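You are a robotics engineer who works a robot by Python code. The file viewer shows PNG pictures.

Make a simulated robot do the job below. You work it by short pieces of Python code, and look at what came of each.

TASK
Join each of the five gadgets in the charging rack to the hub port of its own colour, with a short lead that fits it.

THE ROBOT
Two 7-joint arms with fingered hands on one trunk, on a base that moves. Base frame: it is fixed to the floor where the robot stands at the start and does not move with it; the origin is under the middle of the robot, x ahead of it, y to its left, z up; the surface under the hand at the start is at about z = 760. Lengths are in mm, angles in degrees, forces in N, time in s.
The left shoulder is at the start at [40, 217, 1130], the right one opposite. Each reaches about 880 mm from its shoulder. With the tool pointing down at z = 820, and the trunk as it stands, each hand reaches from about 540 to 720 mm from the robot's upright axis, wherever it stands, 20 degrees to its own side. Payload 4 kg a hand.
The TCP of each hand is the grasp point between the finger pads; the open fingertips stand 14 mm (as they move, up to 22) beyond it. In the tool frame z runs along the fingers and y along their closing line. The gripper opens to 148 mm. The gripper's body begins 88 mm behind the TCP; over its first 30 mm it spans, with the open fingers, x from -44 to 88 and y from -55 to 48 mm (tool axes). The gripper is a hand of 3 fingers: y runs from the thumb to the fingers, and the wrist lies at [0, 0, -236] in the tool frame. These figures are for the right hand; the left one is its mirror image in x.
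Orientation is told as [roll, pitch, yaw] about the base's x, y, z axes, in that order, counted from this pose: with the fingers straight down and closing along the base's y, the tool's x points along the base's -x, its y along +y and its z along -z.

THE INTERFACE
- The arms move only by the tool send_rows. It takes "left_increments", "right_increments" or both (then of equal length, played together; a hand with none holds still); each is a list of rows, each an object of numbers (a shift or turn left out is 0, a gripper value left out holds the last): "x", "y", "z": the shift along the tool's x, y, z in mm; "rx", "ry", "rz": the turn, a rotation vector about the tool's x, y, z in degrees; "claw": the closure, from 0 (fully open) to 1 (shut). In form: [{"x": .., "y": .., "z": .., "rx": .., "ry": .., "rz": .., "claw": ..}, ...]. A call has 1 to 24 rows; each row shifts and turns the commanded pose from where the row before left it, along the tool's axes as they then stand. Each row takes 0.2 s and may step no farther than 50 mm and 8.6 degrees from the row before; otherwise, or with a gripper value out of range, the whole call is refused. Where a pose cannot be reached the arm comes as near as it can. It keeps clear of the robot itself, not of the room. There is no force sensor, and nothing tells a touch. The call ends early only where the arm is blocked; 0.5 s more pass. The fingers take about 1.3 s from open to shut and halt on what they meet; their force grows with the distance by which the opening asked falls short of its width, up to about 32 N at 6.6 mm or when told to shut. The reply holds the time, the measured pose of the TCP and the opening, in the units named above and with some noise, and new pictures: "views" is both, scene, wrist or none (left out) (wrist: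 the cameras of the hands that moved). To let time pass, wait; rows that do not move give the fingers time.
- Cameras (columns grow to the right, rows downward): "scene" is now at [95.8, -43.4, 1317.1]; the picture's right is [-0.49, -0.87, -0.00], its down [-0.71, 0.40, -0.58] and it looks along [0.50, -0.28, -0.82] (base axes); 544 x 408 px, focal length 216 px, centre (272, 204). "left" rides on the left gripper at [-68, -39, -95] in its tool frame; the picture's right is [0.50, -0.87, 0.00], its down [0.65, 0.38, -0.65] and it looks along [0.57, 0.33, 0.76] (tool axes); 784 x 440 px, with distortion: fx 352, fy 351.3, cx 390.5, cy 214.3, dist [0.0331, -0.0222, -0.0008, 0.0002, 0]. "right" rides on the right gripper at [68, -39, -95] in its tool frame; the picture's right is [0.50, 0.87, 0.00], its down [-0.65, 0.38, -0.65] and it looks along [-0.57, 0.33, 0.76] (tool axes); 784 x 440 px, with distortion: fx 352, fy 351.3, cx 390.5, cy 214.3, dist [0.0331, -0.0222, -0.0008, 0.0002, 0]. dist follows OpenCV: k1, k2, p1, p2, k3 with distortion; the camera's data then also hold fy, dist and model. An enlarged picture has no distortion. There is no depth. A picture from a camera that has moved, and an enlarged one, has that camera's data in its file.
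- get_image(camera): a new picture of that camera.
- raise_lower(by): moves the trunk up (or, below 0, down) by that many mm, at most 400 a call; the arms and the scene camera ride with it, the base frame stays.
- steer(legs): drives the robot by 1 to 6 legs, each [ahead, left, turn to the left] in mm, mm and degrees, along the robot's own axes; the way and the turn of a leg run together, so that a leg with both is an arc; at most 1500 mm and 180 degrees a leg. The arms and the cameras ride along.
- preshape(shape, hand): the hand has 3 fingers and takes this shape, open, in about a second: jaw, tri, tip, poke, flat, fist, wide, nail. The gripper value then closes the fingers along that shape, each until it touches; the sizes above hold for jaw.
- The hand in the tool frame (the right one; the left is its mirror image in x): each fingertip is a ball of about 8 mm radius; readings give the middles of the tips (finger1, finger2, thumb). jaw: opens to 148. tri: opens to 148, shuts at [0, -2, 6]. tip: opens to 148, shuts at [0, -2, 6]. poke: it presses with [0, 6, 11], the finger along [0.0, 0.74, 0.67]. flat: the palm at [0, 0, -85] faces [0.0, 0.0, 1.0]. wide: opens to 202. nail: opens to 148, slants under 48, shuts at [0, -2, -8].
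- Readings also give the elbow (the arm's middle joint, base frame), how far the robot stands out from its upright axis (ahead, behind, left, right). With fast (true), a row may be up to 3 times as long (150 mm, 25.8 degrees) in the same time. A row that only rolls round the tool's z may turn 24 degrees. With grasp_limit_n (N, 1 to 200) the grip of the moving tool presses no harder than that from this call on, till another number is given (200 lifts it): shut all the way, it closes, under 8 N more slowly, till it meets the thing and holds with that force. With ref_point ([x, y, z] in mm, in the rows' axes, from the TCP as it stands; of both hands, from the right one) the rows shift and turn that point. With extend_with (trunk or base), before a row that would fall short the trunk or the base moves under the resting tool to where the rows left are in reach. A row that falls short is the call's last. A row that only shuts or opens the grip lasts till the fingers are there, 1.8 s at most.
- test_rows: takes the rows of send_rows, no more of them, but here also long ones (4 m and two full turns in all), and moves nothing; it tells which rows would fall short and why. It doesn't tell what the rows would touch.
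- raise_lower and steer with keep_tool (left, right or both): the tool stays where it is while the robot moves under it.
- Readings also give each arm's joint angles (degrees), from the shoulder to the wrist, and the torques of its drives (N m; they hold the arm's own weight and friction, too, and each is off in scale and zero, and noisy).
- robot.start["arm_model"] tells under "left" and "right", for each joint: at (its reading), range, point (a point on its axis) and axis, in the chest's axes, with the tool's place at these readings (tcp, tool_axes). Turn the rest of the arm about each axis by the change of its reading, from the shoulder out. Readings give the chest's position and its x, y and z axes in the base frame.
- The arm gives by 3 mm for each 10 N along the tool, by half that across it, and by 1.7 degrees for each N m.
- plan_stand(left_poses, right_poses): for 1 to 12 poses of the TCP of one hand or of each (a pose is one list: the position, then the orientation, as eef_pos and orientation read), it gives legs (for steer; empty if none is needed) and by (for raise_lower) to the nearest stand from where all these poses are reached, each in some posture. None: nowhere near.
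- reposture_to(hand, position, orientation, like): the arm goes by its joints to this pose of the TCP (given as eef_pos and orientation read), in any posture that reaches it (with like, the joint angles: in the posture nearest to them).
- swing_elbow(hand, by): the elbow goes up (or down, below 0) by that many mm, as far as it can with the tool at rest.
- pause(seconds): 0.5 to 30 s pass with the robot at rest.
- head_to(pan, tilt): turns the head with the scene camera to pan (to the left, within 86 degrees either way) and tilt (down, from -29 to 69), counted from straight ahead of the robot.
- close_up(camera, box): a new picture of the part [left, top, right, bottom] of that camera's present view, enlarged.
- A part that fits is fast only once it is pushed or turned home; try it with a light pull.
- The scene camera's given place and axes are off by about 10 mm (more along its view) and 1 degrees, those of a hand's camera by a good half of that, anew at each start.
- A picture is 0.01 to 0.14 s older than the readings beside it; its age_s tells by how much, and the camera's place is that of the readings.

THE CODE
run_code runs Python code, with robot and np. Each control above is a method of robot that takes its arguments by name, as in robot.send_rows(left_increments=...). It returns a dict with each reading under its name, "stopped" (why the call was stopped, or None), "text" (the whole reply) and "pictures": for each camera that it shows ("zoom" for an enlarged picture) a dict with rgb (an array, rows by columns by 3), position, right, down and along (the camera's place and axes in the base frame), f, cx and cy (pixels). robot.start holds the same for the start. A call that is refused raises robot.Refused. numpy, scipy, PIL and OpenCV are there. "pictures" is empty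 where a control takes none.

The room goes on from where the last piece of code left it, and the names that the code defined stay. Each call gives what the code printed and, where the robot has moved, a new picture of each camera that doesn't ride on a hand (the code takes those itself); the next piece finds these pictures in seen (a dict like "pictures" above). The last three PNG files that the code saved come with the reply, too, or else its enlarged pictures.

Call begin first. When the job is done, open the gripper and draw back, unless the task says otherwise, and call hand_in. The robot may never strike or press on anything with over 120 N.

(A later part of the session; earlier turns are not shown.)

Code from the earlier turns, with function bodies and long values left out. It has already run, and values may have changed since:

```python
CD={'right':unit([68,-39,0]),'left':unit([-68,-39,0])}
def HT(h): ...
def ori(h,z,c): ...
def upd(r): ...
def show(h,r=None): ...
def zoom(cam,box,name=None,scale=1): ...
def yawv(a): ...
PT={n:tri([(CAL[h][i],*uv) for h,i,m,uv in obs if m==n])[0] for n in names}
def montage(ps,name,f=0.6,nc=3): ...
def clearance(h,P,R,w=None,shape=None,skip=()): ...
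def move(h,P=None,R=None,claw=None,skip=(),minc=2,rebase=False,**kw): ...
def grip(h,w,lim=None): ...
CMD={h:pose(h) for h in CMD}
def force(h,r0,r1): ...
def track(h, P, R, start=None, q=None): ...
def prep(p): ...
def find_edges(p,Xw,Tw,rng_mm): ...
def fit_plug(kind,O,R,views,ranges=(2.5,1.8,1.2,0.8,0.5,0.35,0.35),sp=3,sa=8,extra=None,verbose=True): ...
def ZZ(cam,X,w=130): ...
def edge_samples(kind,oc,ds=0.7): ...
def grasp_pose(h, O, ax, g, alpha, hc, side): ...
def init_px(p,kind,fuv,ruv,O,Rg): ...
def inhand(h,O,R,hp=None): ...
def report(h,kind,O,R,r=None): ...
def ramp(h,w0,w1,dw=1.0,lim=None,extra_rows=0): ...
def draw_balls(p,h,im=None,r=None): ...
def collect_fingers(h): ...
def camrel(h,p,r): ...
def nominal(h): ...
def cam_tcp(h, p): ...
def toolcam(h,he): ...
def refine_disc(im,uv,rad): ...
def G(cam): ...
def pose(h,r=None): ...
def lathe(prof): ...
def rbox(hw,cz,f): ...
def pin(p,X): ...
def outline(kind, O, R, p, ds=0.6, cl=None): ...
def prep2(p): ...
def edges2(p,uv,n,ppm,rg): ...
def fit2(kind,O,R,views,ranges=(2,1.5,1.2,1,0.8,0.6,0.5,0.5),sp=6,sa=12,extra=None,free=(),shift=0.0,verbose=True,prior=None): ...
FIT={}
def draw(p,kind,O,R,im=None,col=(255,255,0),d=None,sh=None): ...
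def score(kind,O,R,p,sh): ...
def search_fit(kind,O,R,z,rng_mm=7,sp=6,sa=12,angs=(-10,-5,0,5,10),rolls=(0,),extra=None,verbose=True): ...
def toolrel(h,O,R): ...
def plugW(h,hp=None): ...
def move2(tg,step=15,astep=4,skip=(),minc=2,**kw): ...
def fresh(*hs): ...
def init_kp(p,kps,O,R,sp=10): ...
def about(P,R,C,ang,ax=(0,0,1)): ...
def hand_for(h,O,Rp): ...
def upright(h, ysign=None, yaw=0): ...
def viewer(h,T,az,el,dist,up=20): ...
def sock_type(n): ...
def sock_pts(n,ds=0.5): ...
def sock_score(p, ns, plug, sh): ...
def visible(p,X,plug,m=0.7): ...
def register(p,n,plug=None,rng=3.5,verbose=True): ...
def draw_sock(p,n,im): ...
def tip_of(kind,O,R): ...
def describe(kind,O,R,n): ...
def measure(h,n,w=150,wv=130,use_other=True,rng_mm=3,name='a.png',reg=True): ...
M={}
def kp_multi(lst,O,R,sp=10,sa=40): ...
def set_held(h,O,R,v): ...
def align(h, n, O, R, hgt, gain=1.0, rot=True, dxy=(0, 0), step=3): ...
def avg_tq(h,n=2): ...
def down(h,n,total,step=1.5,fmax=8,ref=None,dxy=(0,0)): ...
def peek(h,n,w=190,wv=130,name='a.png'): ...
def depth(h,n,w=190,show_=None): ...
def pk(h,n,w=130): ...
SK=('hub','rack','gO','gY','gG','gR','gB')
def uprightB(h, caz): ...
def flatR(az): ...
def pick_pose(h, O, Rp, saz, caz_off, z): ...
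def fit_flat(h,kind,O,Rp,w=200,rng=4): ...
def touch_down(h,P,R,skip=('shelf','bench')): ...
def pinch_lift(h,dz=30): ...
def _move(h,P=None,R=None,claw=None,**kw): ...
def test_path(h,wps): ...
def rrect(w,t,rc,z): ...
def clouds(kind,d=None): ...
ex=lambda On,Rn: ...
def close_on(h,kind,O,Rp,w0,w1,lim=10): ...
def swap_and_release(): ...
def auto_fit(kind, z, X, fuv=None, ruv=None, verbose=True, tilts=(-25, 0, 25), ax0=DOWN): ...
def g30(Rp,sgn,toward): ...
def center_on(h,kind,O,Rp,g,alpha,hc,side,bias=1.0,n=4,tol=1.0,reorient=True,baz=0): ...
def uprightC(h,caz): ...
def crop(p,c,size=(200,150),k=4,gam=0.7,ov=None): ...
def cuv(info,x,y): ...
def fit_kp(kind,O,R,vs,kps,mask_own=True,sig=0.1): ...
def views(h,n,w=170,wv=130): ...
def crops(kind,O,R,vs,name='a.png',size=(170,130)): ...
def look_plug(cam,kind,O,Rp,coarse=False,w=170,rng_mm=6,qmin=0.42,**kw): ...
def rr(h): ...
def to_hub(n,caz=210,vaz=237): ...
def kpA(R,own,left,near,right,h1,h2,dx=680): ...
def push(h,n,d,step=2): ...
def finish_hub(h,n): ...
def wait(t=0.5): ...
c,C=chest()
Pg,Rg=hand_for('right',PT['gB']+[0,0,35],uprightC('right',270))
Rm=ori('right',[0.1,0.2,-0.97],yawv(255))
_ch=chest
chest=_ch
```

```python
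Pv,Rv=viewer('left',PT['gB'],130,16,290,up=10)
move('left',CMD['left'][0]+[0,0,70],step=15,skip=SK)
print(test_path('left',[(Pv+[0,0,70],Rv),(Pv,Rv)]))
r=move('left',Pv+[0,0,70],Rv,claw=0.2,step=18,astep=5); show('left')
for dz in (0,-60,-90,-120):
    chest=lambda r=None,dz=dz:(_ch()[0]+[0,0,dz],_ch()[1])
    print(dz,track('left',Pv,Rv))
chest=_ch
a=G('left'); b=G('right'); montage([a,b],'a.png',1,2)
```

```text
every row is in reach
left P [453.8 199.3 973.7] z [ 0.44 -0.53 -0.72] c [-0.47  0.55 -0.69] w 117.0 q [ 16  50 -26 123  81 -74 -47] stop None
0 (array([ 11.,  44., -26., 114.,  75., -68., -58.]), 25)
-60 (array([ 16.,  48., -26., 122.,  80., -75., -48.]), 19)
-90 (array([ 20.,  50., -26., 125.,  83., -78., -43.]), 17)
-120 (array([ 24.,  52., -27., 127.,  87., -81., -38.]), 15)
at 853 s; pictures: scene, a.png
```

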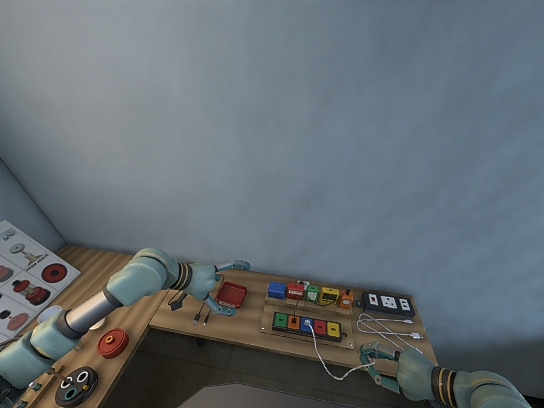

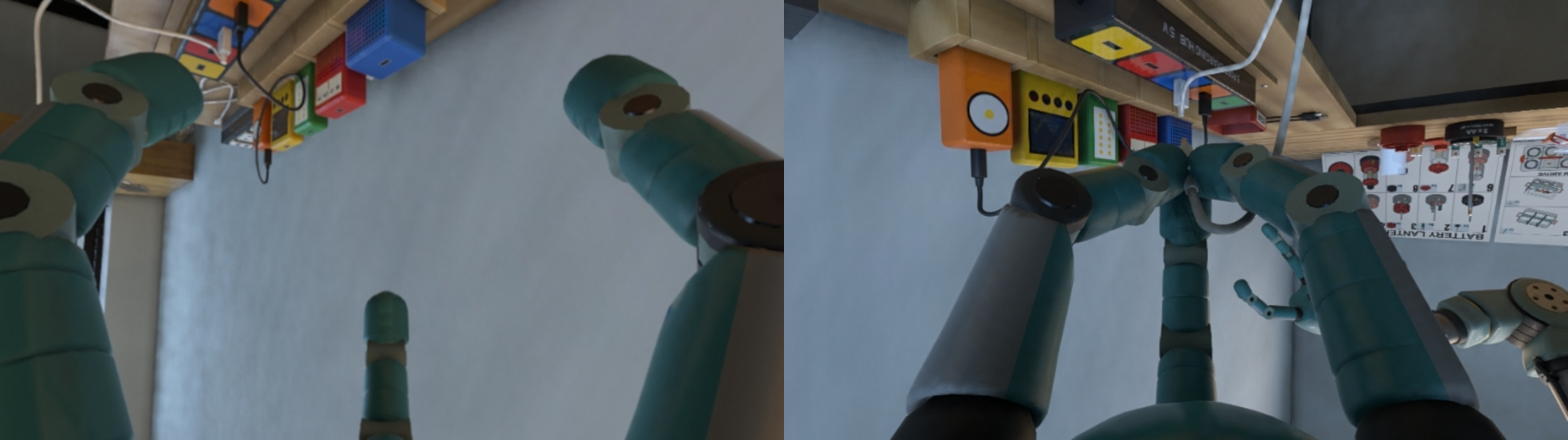

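```python
r=upd(robot.raise_lower(by=-90,keep_tool='both')); print(r['stopped'],chest()[0]); fresh(); show('left'); show('right')
Rm=ori('right',[0.15,0.3,-0.94],yawv(250))
print(test_path('right',[([385,-90,980],Rm),([430,50,1010],Rg),([520,85,980],Rg),(Pg,Rg),(Pg-[0,0,40],Rg)]))
r=move('right',[385,-90,980],Rm,step=10,astep=3); show('right')
zoom('scene',[200,230,440,406],'a.png')
```

```text
None [  -0.18    3.04 1225.3 ]
left P [453.  198.7 975.3] z [ 0.44 -0.53 -0.72] c [-0.47  0.55 -0.69] w 117.0 q [ 28  55 -27 130  92 -84 -34] stop None
right P [ 369.7 -179.9  893.3] z [ 0.43  0.67 -0.61] c [-0.33 -0.51 -0.79] w 1.6 q [ -2  60 -21 133  77 -51 -61] stop None
every row is in reach
right P [384.6 -90.5 976.5] z [ 0.15  0.3  -0.94] c [-0.31 -0.89 -0.33] w 1.6 q [  63   39  -62  135  112 -116   -4] stop None
at 859 s; pictures: scene, a.png
```

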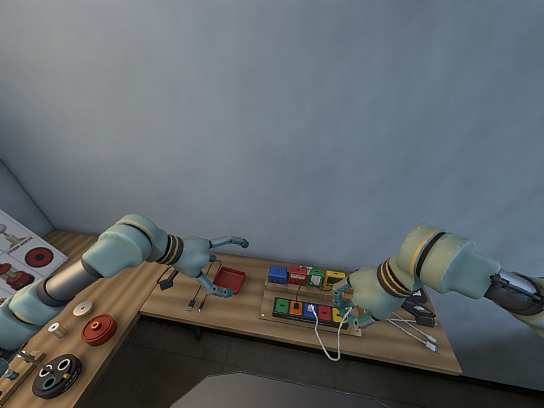

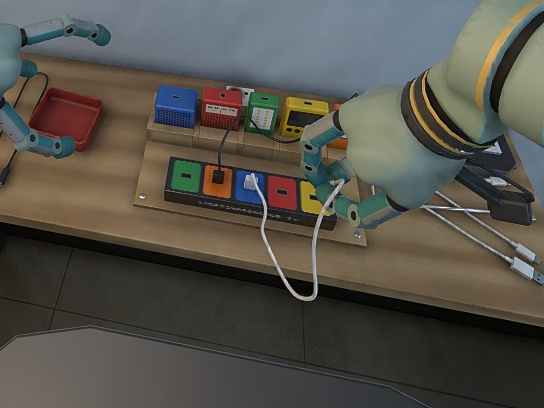

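```python
r=move('right',[425,45,1000],Rg,step=10,astep=3); show('right')
a=zoom('scene',[200,230,440,406])
r=move('right',[510,85,960],Rg,step=10,astep=3); show('right')
b=zoom('scene',[200,230,440,406]); montage([a,b,G('left'),G('right')],'a.png',1,2)
```

```text
right P [425.7  44.7 996.4] z [-0.08 -0.02 -1.  ] c [ 0.04 -1.    0.02] w 1.5 q [  82    6  -78   96  134 -130  -16] stop None
right P [510.2  84.6 956.6] z [-0.09 -0.02 -1.  ] c [ 0.04 -1.    0.02] w 1.5 q [  76   -5  -71   66  122 -133  -35] stop None
at 866 s; pictures: scene, a.png
```

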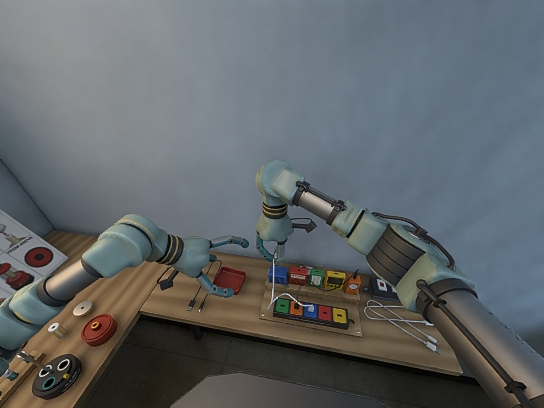

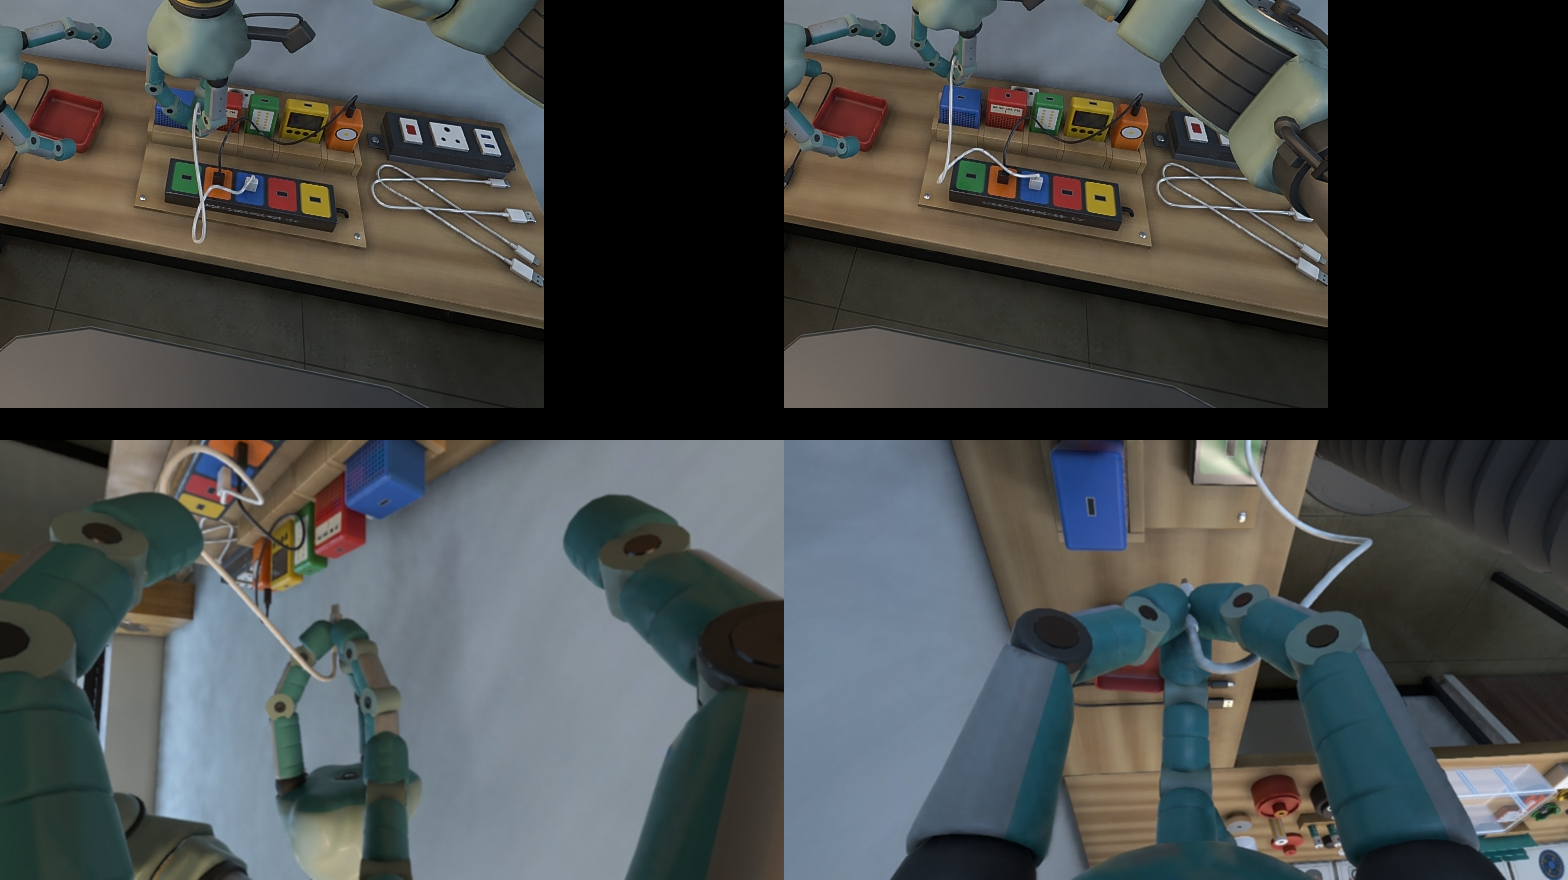

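```python
Pv,Rv=viewer('left',PT['gB'],132,15,270,up=10)
r=move2({'right':(Pg+[0,0,15],Rg),'left':(Pv,Rv)},step=8); r=move('right',Pg-[0,0,15],step=6); wait(1); show('right'); show('left')
vs,O,Rp=views('right','gB',170,110); describe('C',O,Rp,'gB')
montage([draw_sock(v,'gB',draw(v,'C',O,Rp)) for v in vs]+vs,'a.png',1,2)
```

```text
right P [554.6  81.3 874.9] z [-0.08 -0.02 -1.  ] c [ 0.04 -1.    0.02] w 1.5 q [  70  -12  -66   43  100 -120  -61] stop None
left P [463.3 179.8 894.2] z [ 0.46 -0.52 -0.72] c [-0.48  0.54 -0.69] w 117.0 q [ 19  47 -28 125  78 -78 -40] stop None
reg gB [-0.43 -0.12] score 82.8 n 36
reg gB [-1.61 -0.81] score 32.7 n 44
tip-socket [-1.    1.06 11.62] lean(x,y) [0.1 0.1] yaw -0.1
at 872 s; pictures: scene, a.png
```

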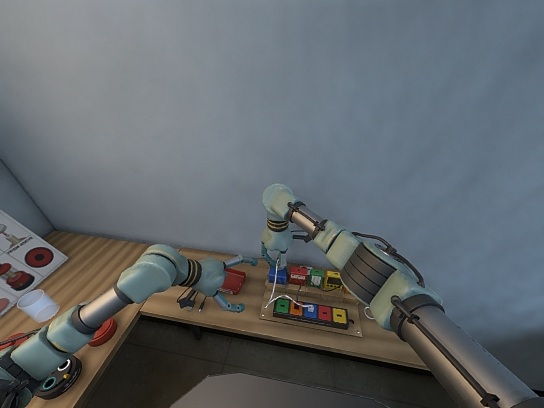

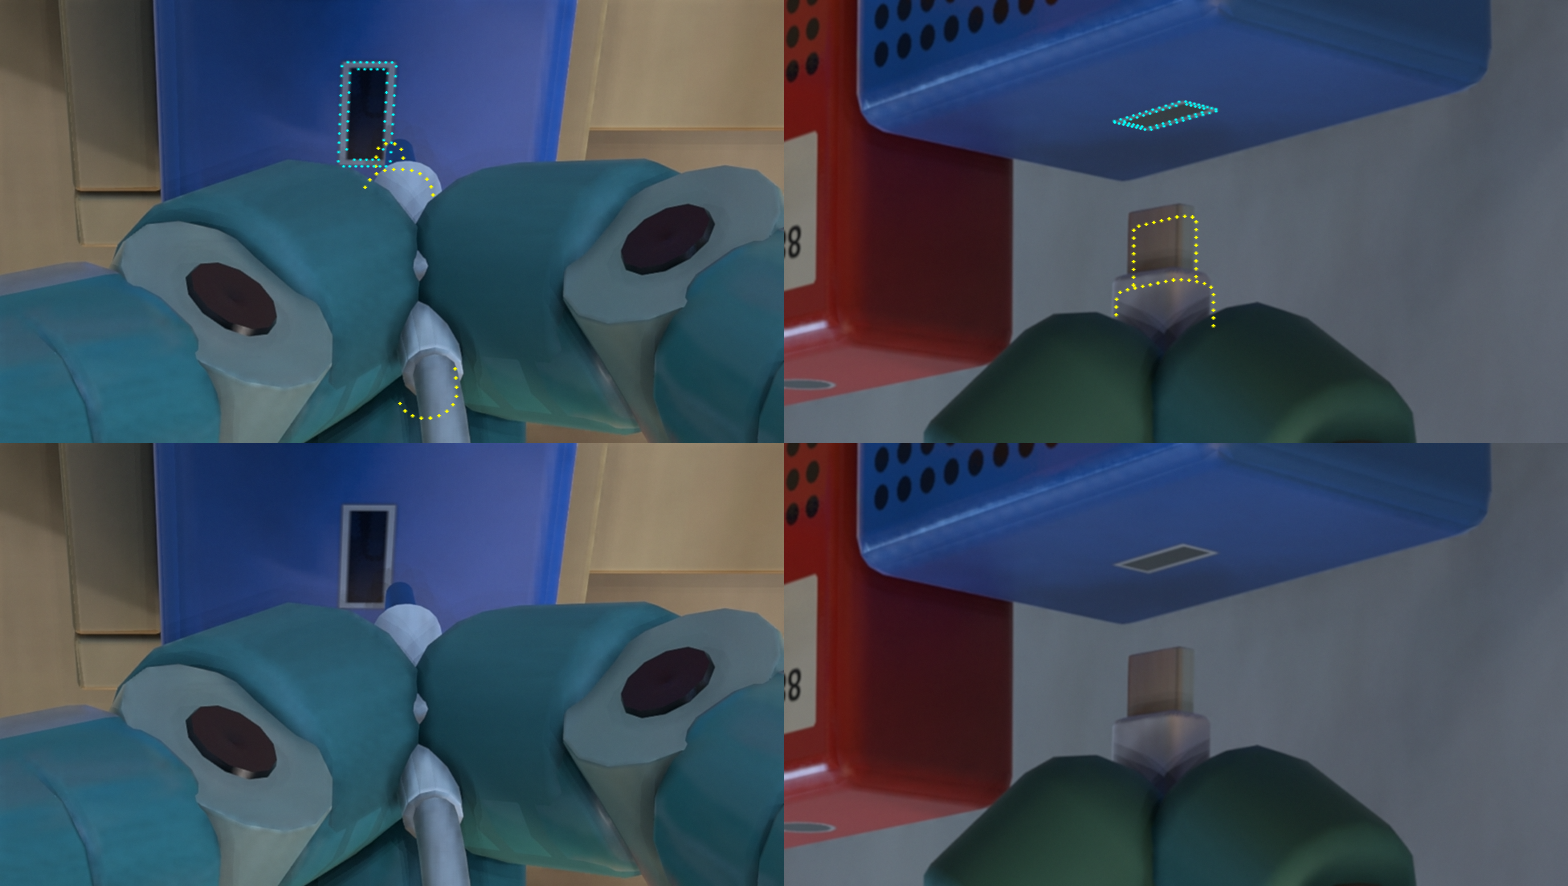

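```python
O1=O+np.array([-0.5,0,-1.3])
O2,R2=fit2('C',O1,Rp,vs,ranges=(1.3,1,0.8,0.6,0.5,0.4,0.4),sp=3,sa=6); describe('C',O2,R2,'gB'); print(FIT['sd'].round(2))
crops('C',O2,R2,vs)
```

```text
fit [(31, 40), (35, 64)] O [552.53  78.54 857.  ] axis [-0.01  0.04 -1.  ] x [-0.09 -0.99 -0.04]
tip-socket [-1.82  1.4  10.37] lean(x,y) [-0.3  2.1] yaw -4.6
[0.08 0.08 0.06 0.29 0.41 1.43]
at 872 s; pictures: a.png
```

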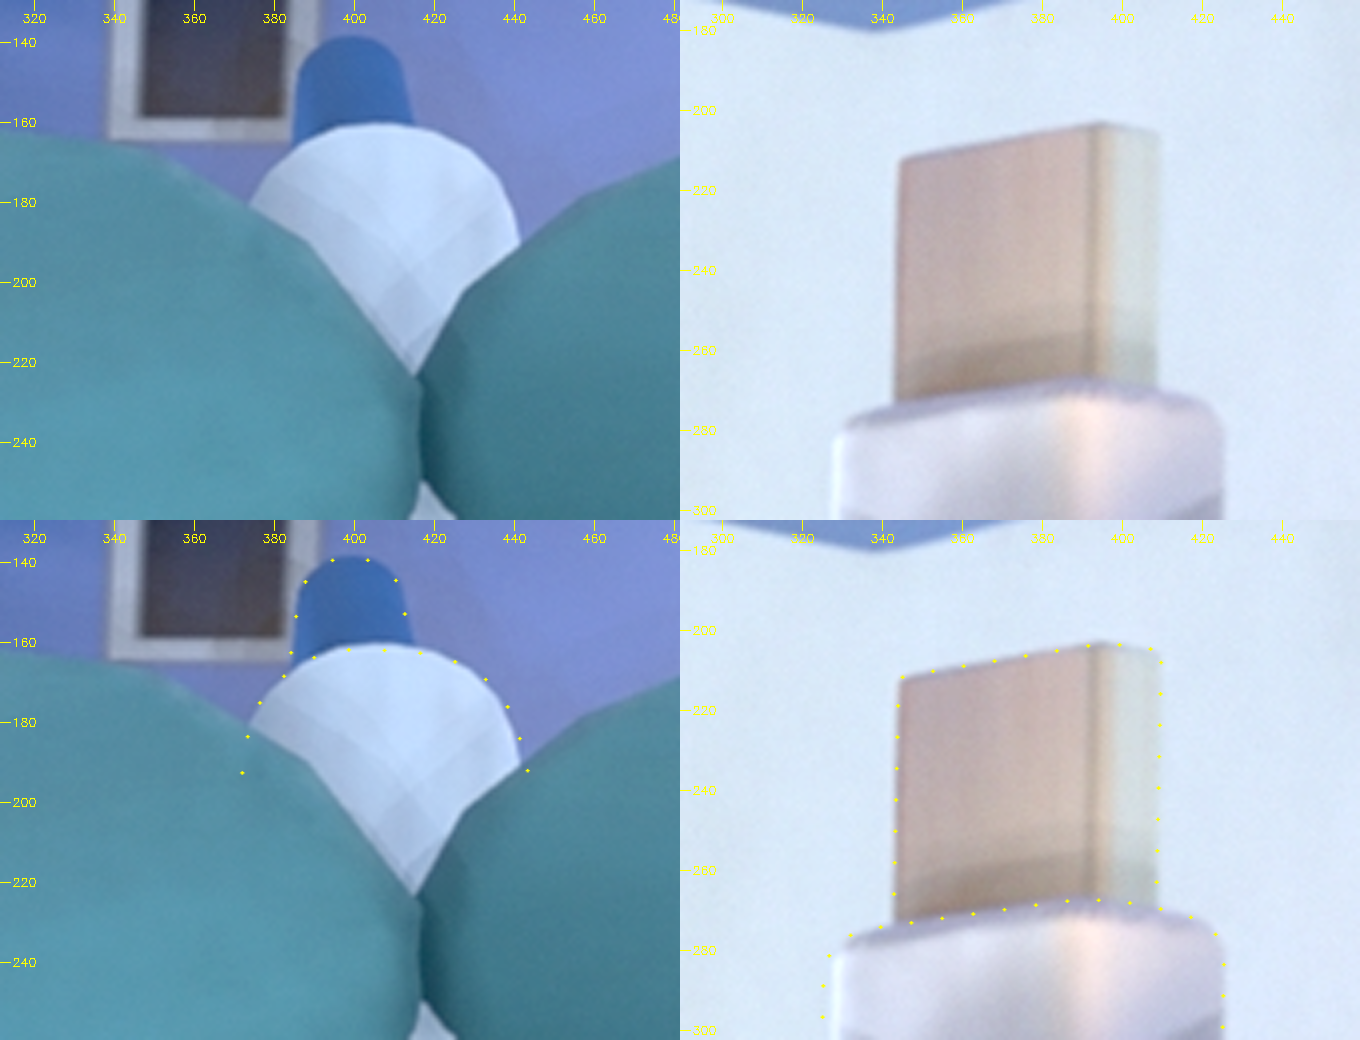

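```python
set_held('right',O2,R2,vs[0]); align('right','gB',O2,R2,3.0); wait(0.6)
vs,O,Rp=views('right','gB',150,110)
O2,R2=fit2('C',O,Rp,vs,ranges=(1.3,1,0.8,0.6,0.5,0.4,0.4),sp=3,sa=6); describe('C',O2,R2,'gB'); print(FIT['sd'].round(2),rr('right'))
montage([draw_sock(v,'gB',draw(v,'C',O2,R2)) for v in vs]+vs,'a.png',1,2)
```

```text
reg gB [-0.23  0.35] score 64.3 n 24
reg gB [-1.49 -0.84] score 27.0 n 44
fit [(28, 41), (31, 62)] O [554.07  77.33 849.86] axis [-0.01 -0.   -1.  ] x [ 0.01 -1.    0.  ]
tip-socket [-0.29 -0.08  3.22] lean(x,y) [-0.4 -0.2] yaw 1.2
[0.07 0.08 0.07 0.3  0.49 1.41] (1.5, [7.8, 6.2, 7.4], [6.3, 4.0, 4.7])
at 873 s; pictures: scene, a.png
```

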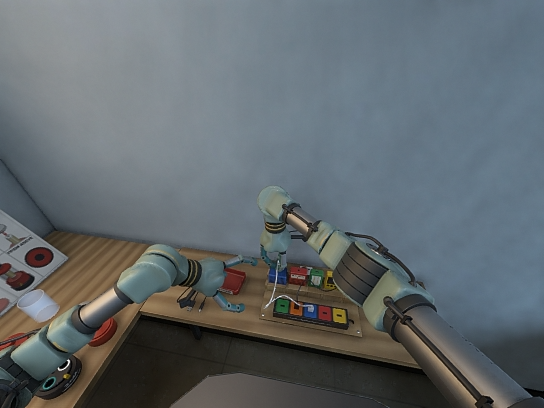

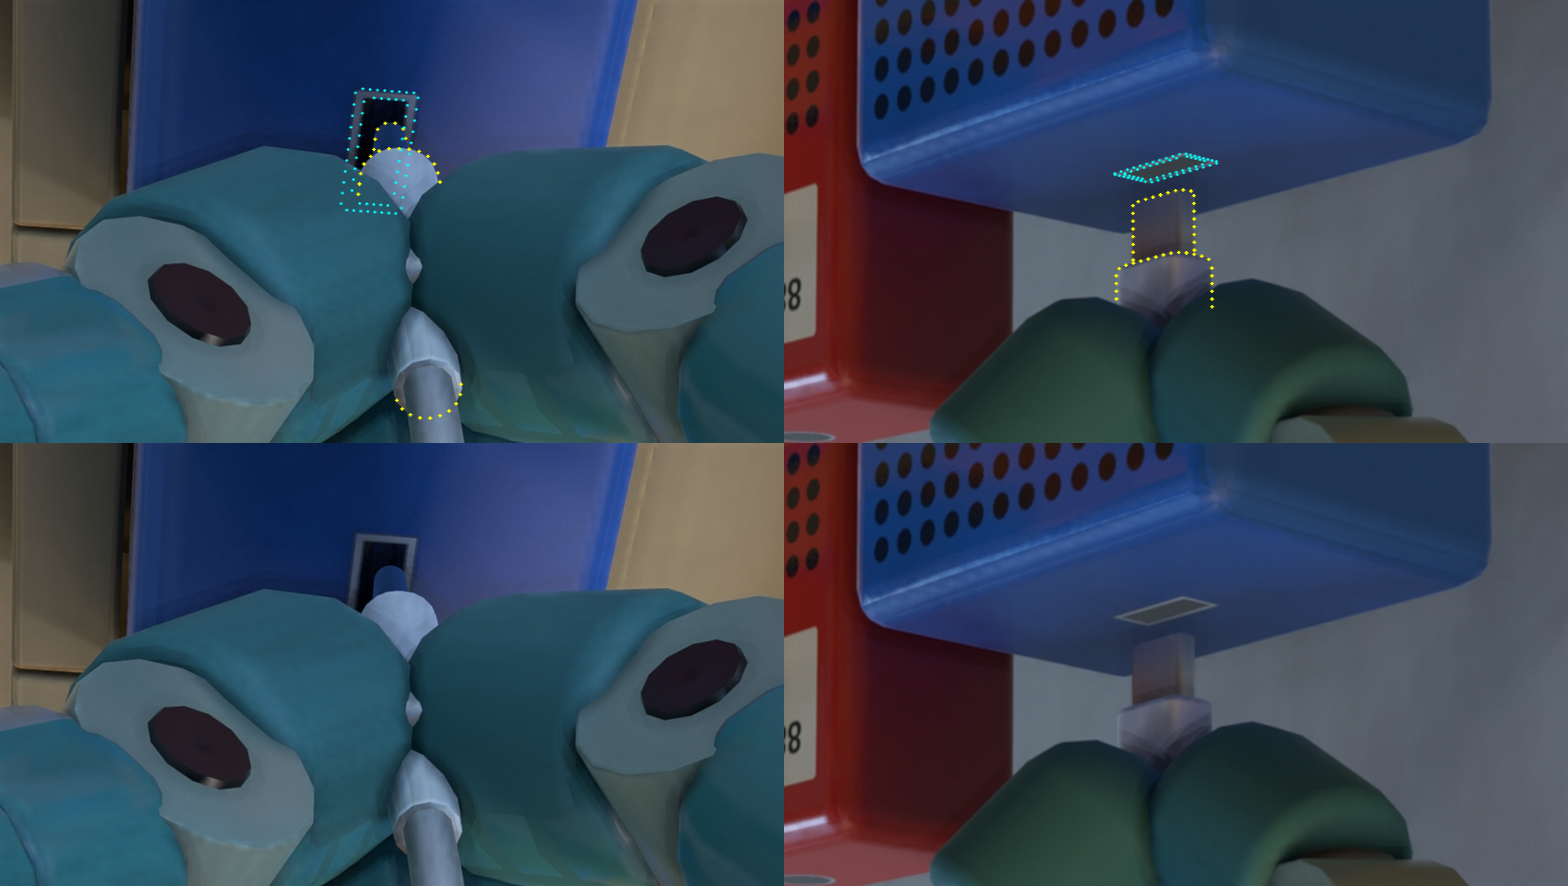

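```python
set_held('right',O2,R2,vs[0]); M['ref']=avg_tq('right',2)
move('right',CMD['right'][0]+[0.3,0.05,-2],step=1.5,skip=SK)
F=push('right','gB',4.5,1.5); a,b=peek('right','gB',150,110)
```

```text
push 4.5 F [-0.5 -0.1  4.4] (1.3, [7.7, 6.2, 5.8], [5.0, 4.0, 4.9])
at 876 s; pictures: scene, a.png
```

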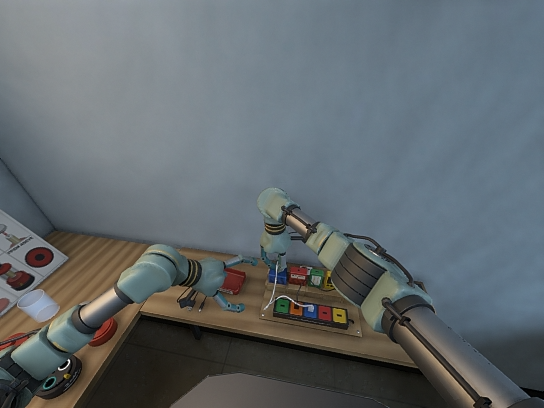

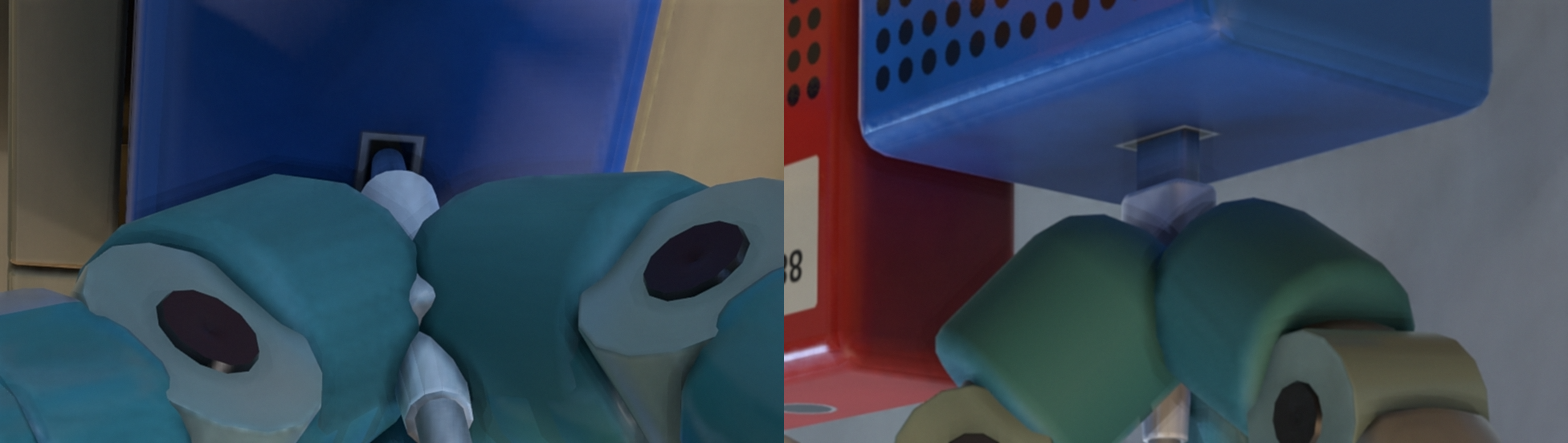

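```python
vs,O,Rp=views('right','gB',150,110); describe('C',O,Rp,'gB')
ex_=lambda On,Rn:np.r_[(On+Rn[:,2]*6-PT['gB'])[:2]/0.4]
O2,R2=fit2('C',O+[0,0,1.5],Rp,vs,ranges=(1.3,1,0.8,0.6,0.5,0.4,0.4),sp=3,sa=6,extra=ex_); describe('C',O2,R2,'gB')
crops('C',O2,R2,vs)
```

```text
reg gB [-0.01  1.69] score 56.3 n 20
reg gB [-1.54 -0.76] score 19.4 n 11
tip-socket [-0.53  0.93 -2.98] lean(x,y) [-0.4 -0.1] yaw 1.2
fit [(23, 48), (26, 60)] O [554.22  77.6  845.42] axis [ 0.03 -0.02 -1.  ] x [ 0.01 -1.    0.02]
tip-socket [ 0.09  0.1  -1.21] lean(x,y) [ 1.6 -1.1] yaw 1.1
at 876 s; pictures: a.png
```

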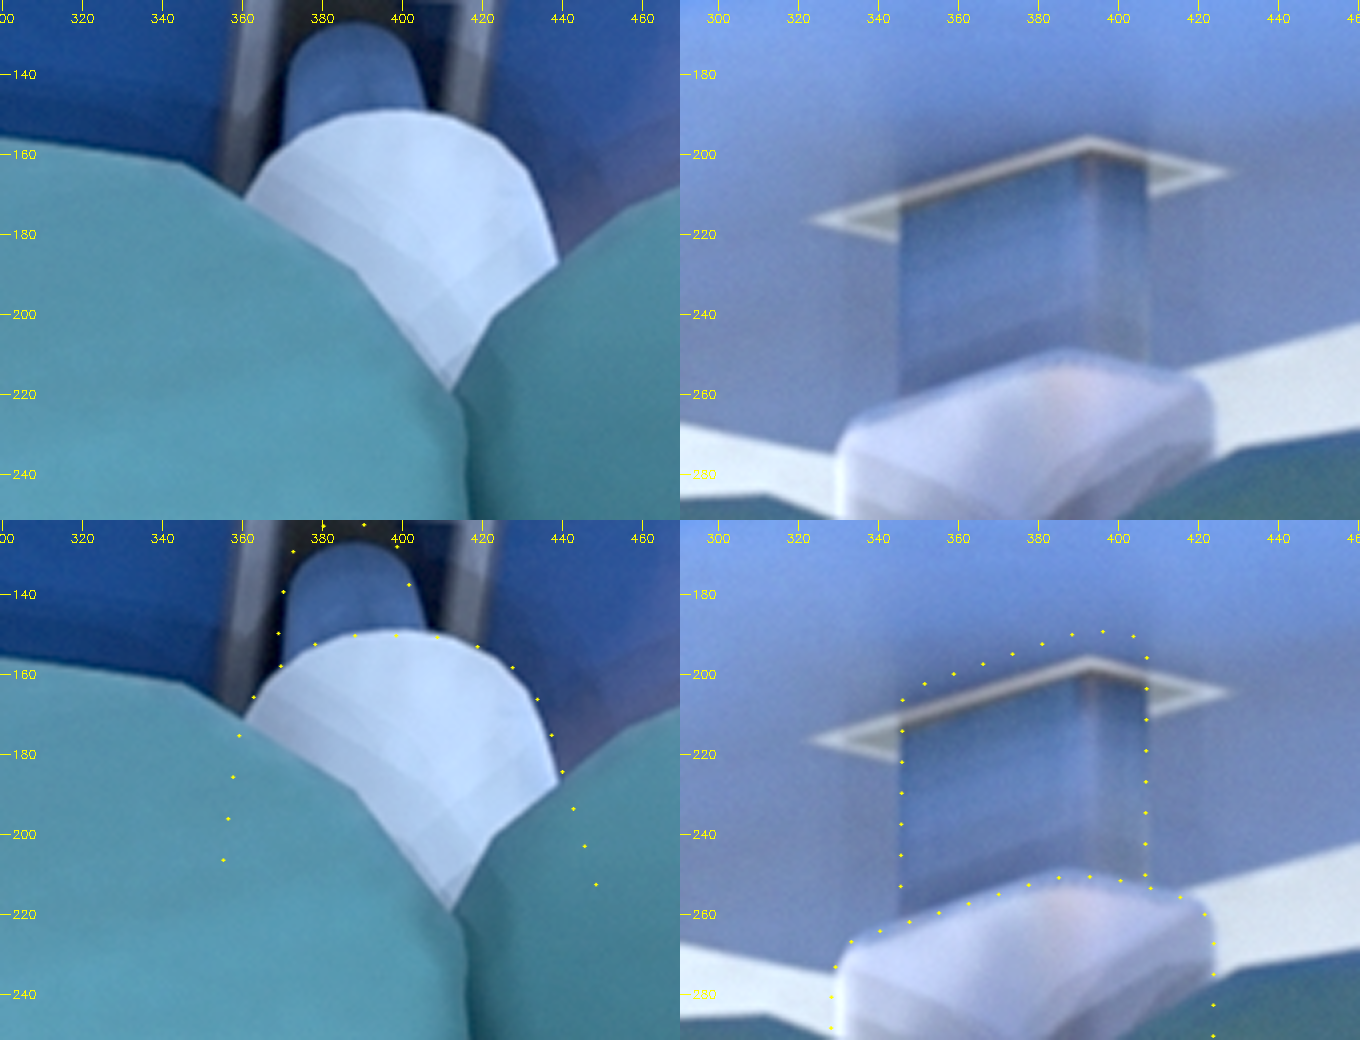

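```python
r=grip('right',0,13); r=avg_tq('right',1); print(rr('right'),force('right',M['ref'],r).round(1))
a,b=peek('right','gB',150,110)
F=push('right','gB',3,1.5); c,d=peek('right','gB',150,110); montage([a,b,c,d],'a.png',1,2)
```

```text
(1.3, [6.9, 6.0, 4.4], [4.8, 3.1, 4.6]) [-0.8 -0.5  4.1]
push 3 F [-1.9 -0.7  7.3] (1.6, [7.9, 5.2, 4.4], [5.1, 3.3, 4.6])
at 879 s; pictures: scene, a.png
```

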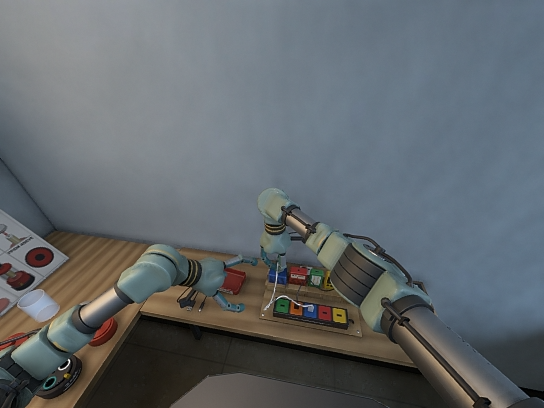

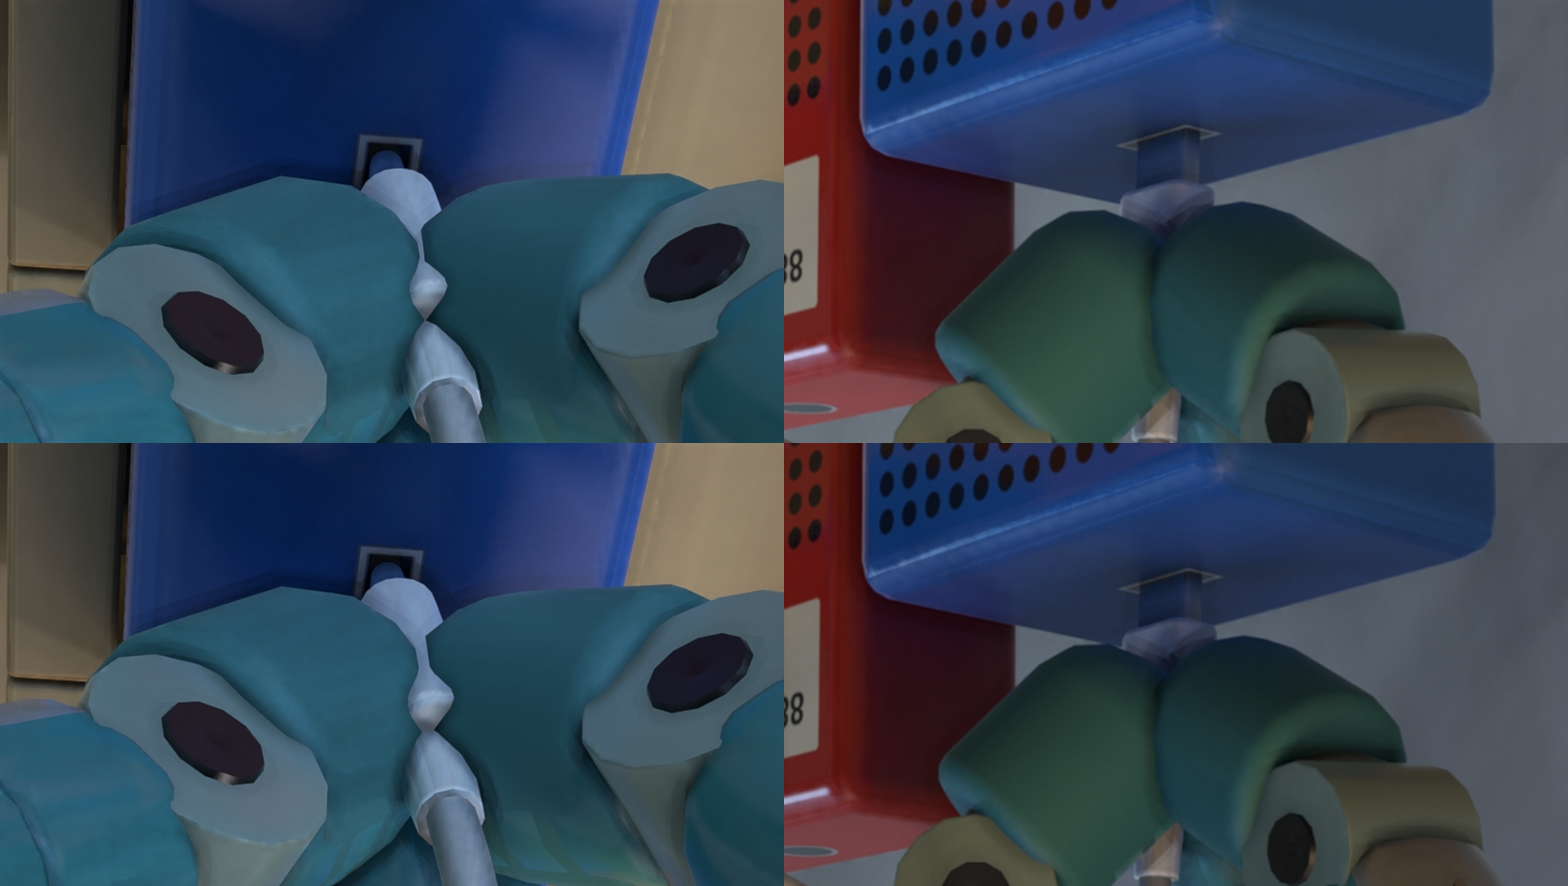

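```python
vs,O,Rp=views('right','gB',150,110); describe('C',O,Rp,'gB')
ex_=lambda On,Rn:np.r_[(On+Rn[:,2]*6-PT['gB'])[:2]/0.6]
O3,R3=fit2('C',O2+[0,0,-0.5],R2,vs,ranges=(1.3,1,0.8,0.6,0.5,0.4,0.4),sp=3,sa=8,extra=ex_); describe('C',O3,R3,'gB'); report('right','C',O3-vs[0]['reg'],R3)
crops('C',O3,R3,vs,size=(170,200))
```

```text
reg gB [-3.62 -3.62] score 0.0 n 0
reg gB [-3.66 -3.66] score 0.0 n 0
tip-socket [-4.51  3.55 -3.39] lean(x,y) [-0.6 -0.1] yaw 1.2
fit [(9, 46), (8, 54)] O [554.02  77.99 844.05] axis [ 0.01 -0.09 -0.99] x [-0.12 -0.99  0.09]
tip-socket [-0.21 -0.02 -2.56] lean(x,y) [ 0.7 -5.4] yaw -6.0
tips in plug frame [[-1.6, 10.5, -15.6], [-9.9, 5.0, -17.0], [-3.8, -0.8, -15.0]] mean [ -5.1   4.9 -15.9] | tilt 5.6 o [ 6.2 -3.5 19.6] ax [ 0.04 -0.09  0.99] x [ 0.97  0.23 -0.01]
at 879 s; pictures: a.png
```

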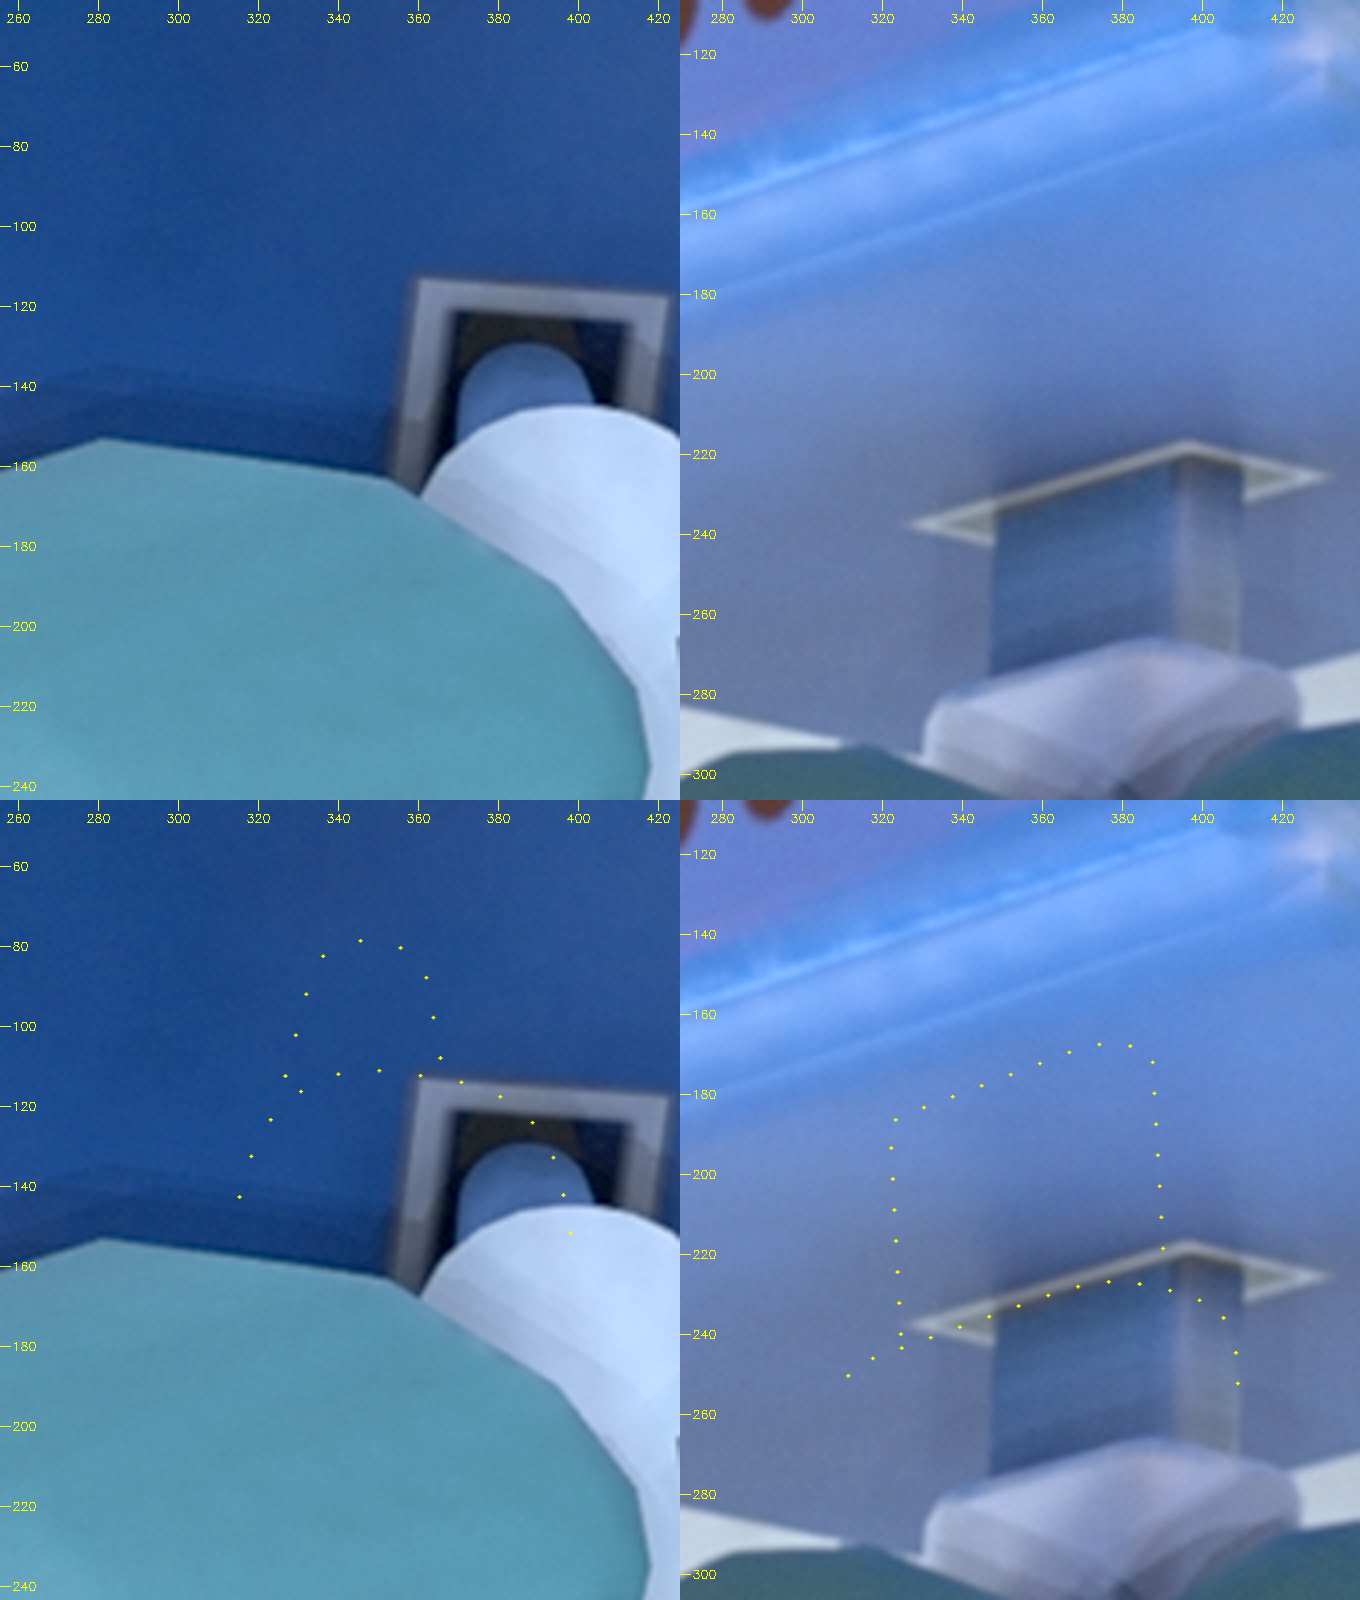

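```python
def unreg(v):
    q=dict(v); q['position']=v['position']-v['reg']; return q
vs=[register(unreg(v),'gB',('C',O2+[0,0,0.3],R2),rng=2.5) for v in vs]
O3,R3=fit2('C',O2+[0,0,-0.5],R2,vs,ranges=(1.3,1,0.8,0.6,0.5,0.4,0.4),sp=3,sa=8,extra=ex_); describe('C',O3,R3,'gB'); report('right','C',O3-vs[0]['reg'],R3)
montage([draw_sock(v,'gB',draw(v,'C',O3,R3)) for v in vs],'a.png',1.6,1)
```

```text
reg gB [-0.18 -0.5 ] score 74.2 n 11
reg gB [-1.05 -0.79] score 19.1 n 8
fit [(26, 45), (19, 48)] O [554.02  77.36 844.8 ] axis [ 0.04  0.02 -1.  ] x [ 0.09 -1.   -0.02]
tip-socket [-0.01  0.14 -1.82] lean(x,y) [2.5 1.4] yaw 5.7
tips in plug frame [[-3.6, 6.1, -12.4], [-10.7, -1.0, -12.7], [-3.4, -5.4, -11.4]] mean [ -5.9  -0.1 -12.2] | tilt 8.9 o [ 4.5  0.  16.9] ax [-0.08 -0.13  0.99] x [1.   0.02 0.08]
at 879 s; pictures: a.png
```

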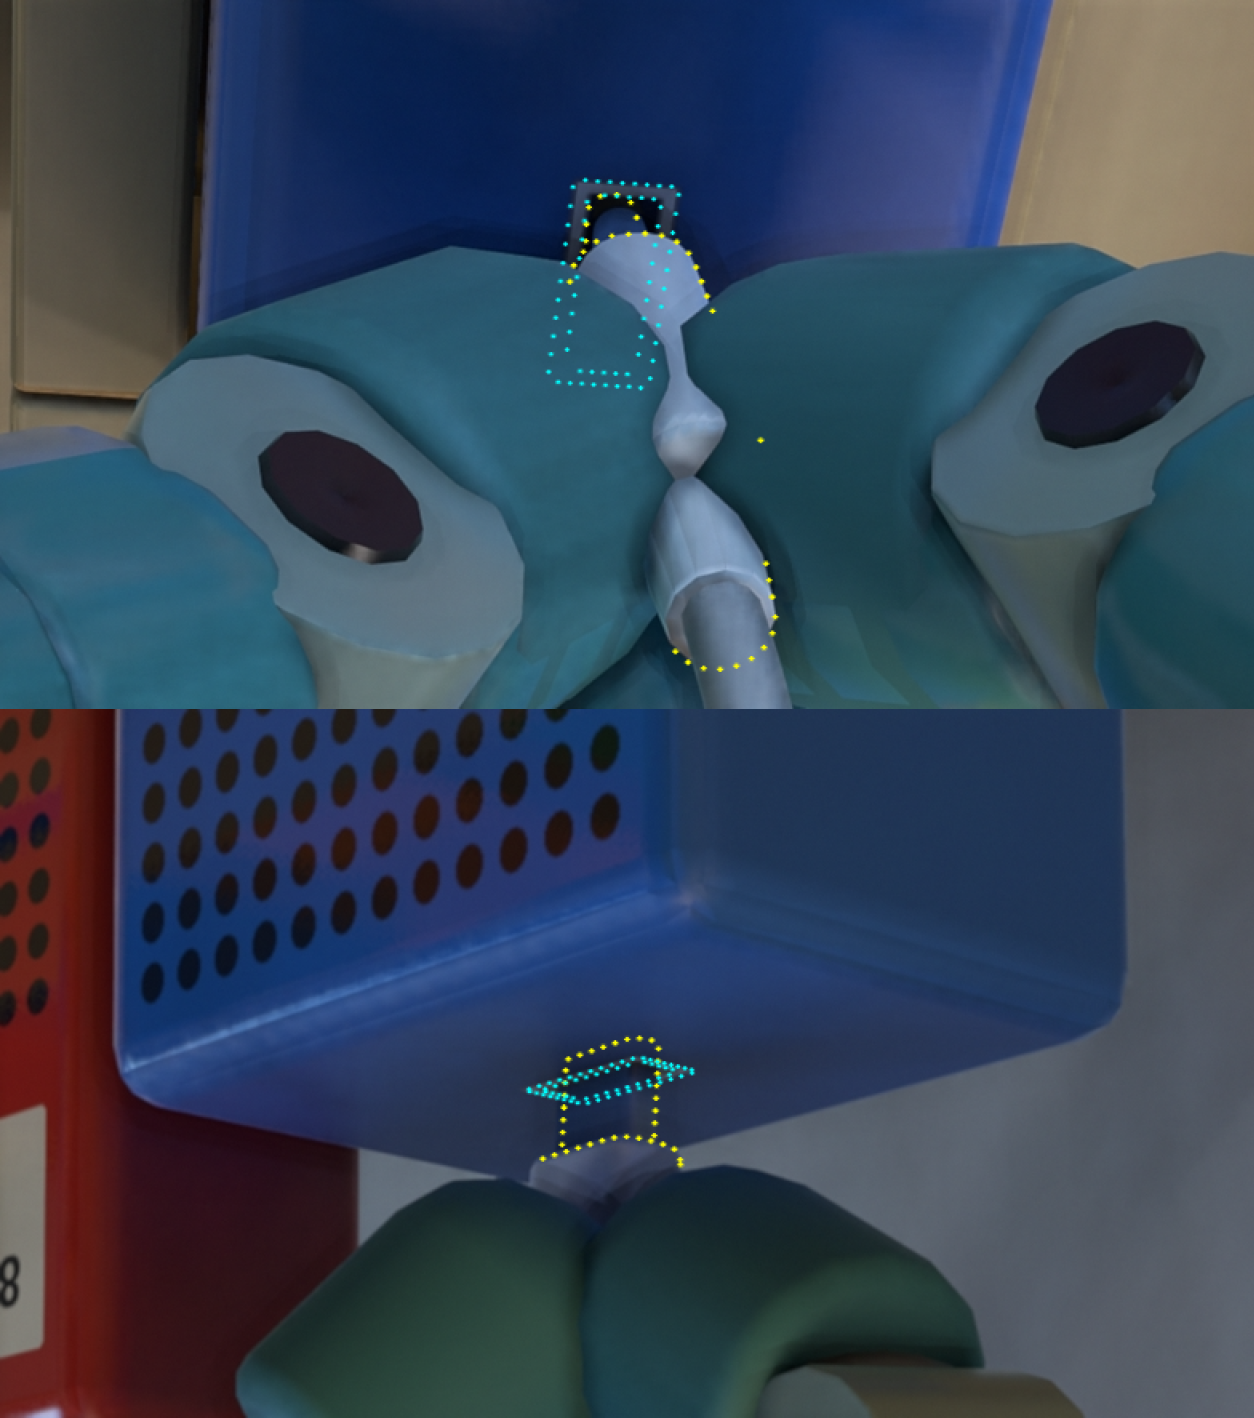

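```python
move('right',CMD['right'][0]+[0.4,0.6,-3],step=3,skip=SK); r=avg_tq('right',1); print(force('right',M['ref'],r).round(1),rr('right'))
c,d=peek('right','gB',150,110)
```

```text
[-2.6 -0.5 10.3] (1.6, [7.9, 5.2, 4.4], [5.1, 3.3, 4.6])
at 880 s; pictures: scene, a.png
```

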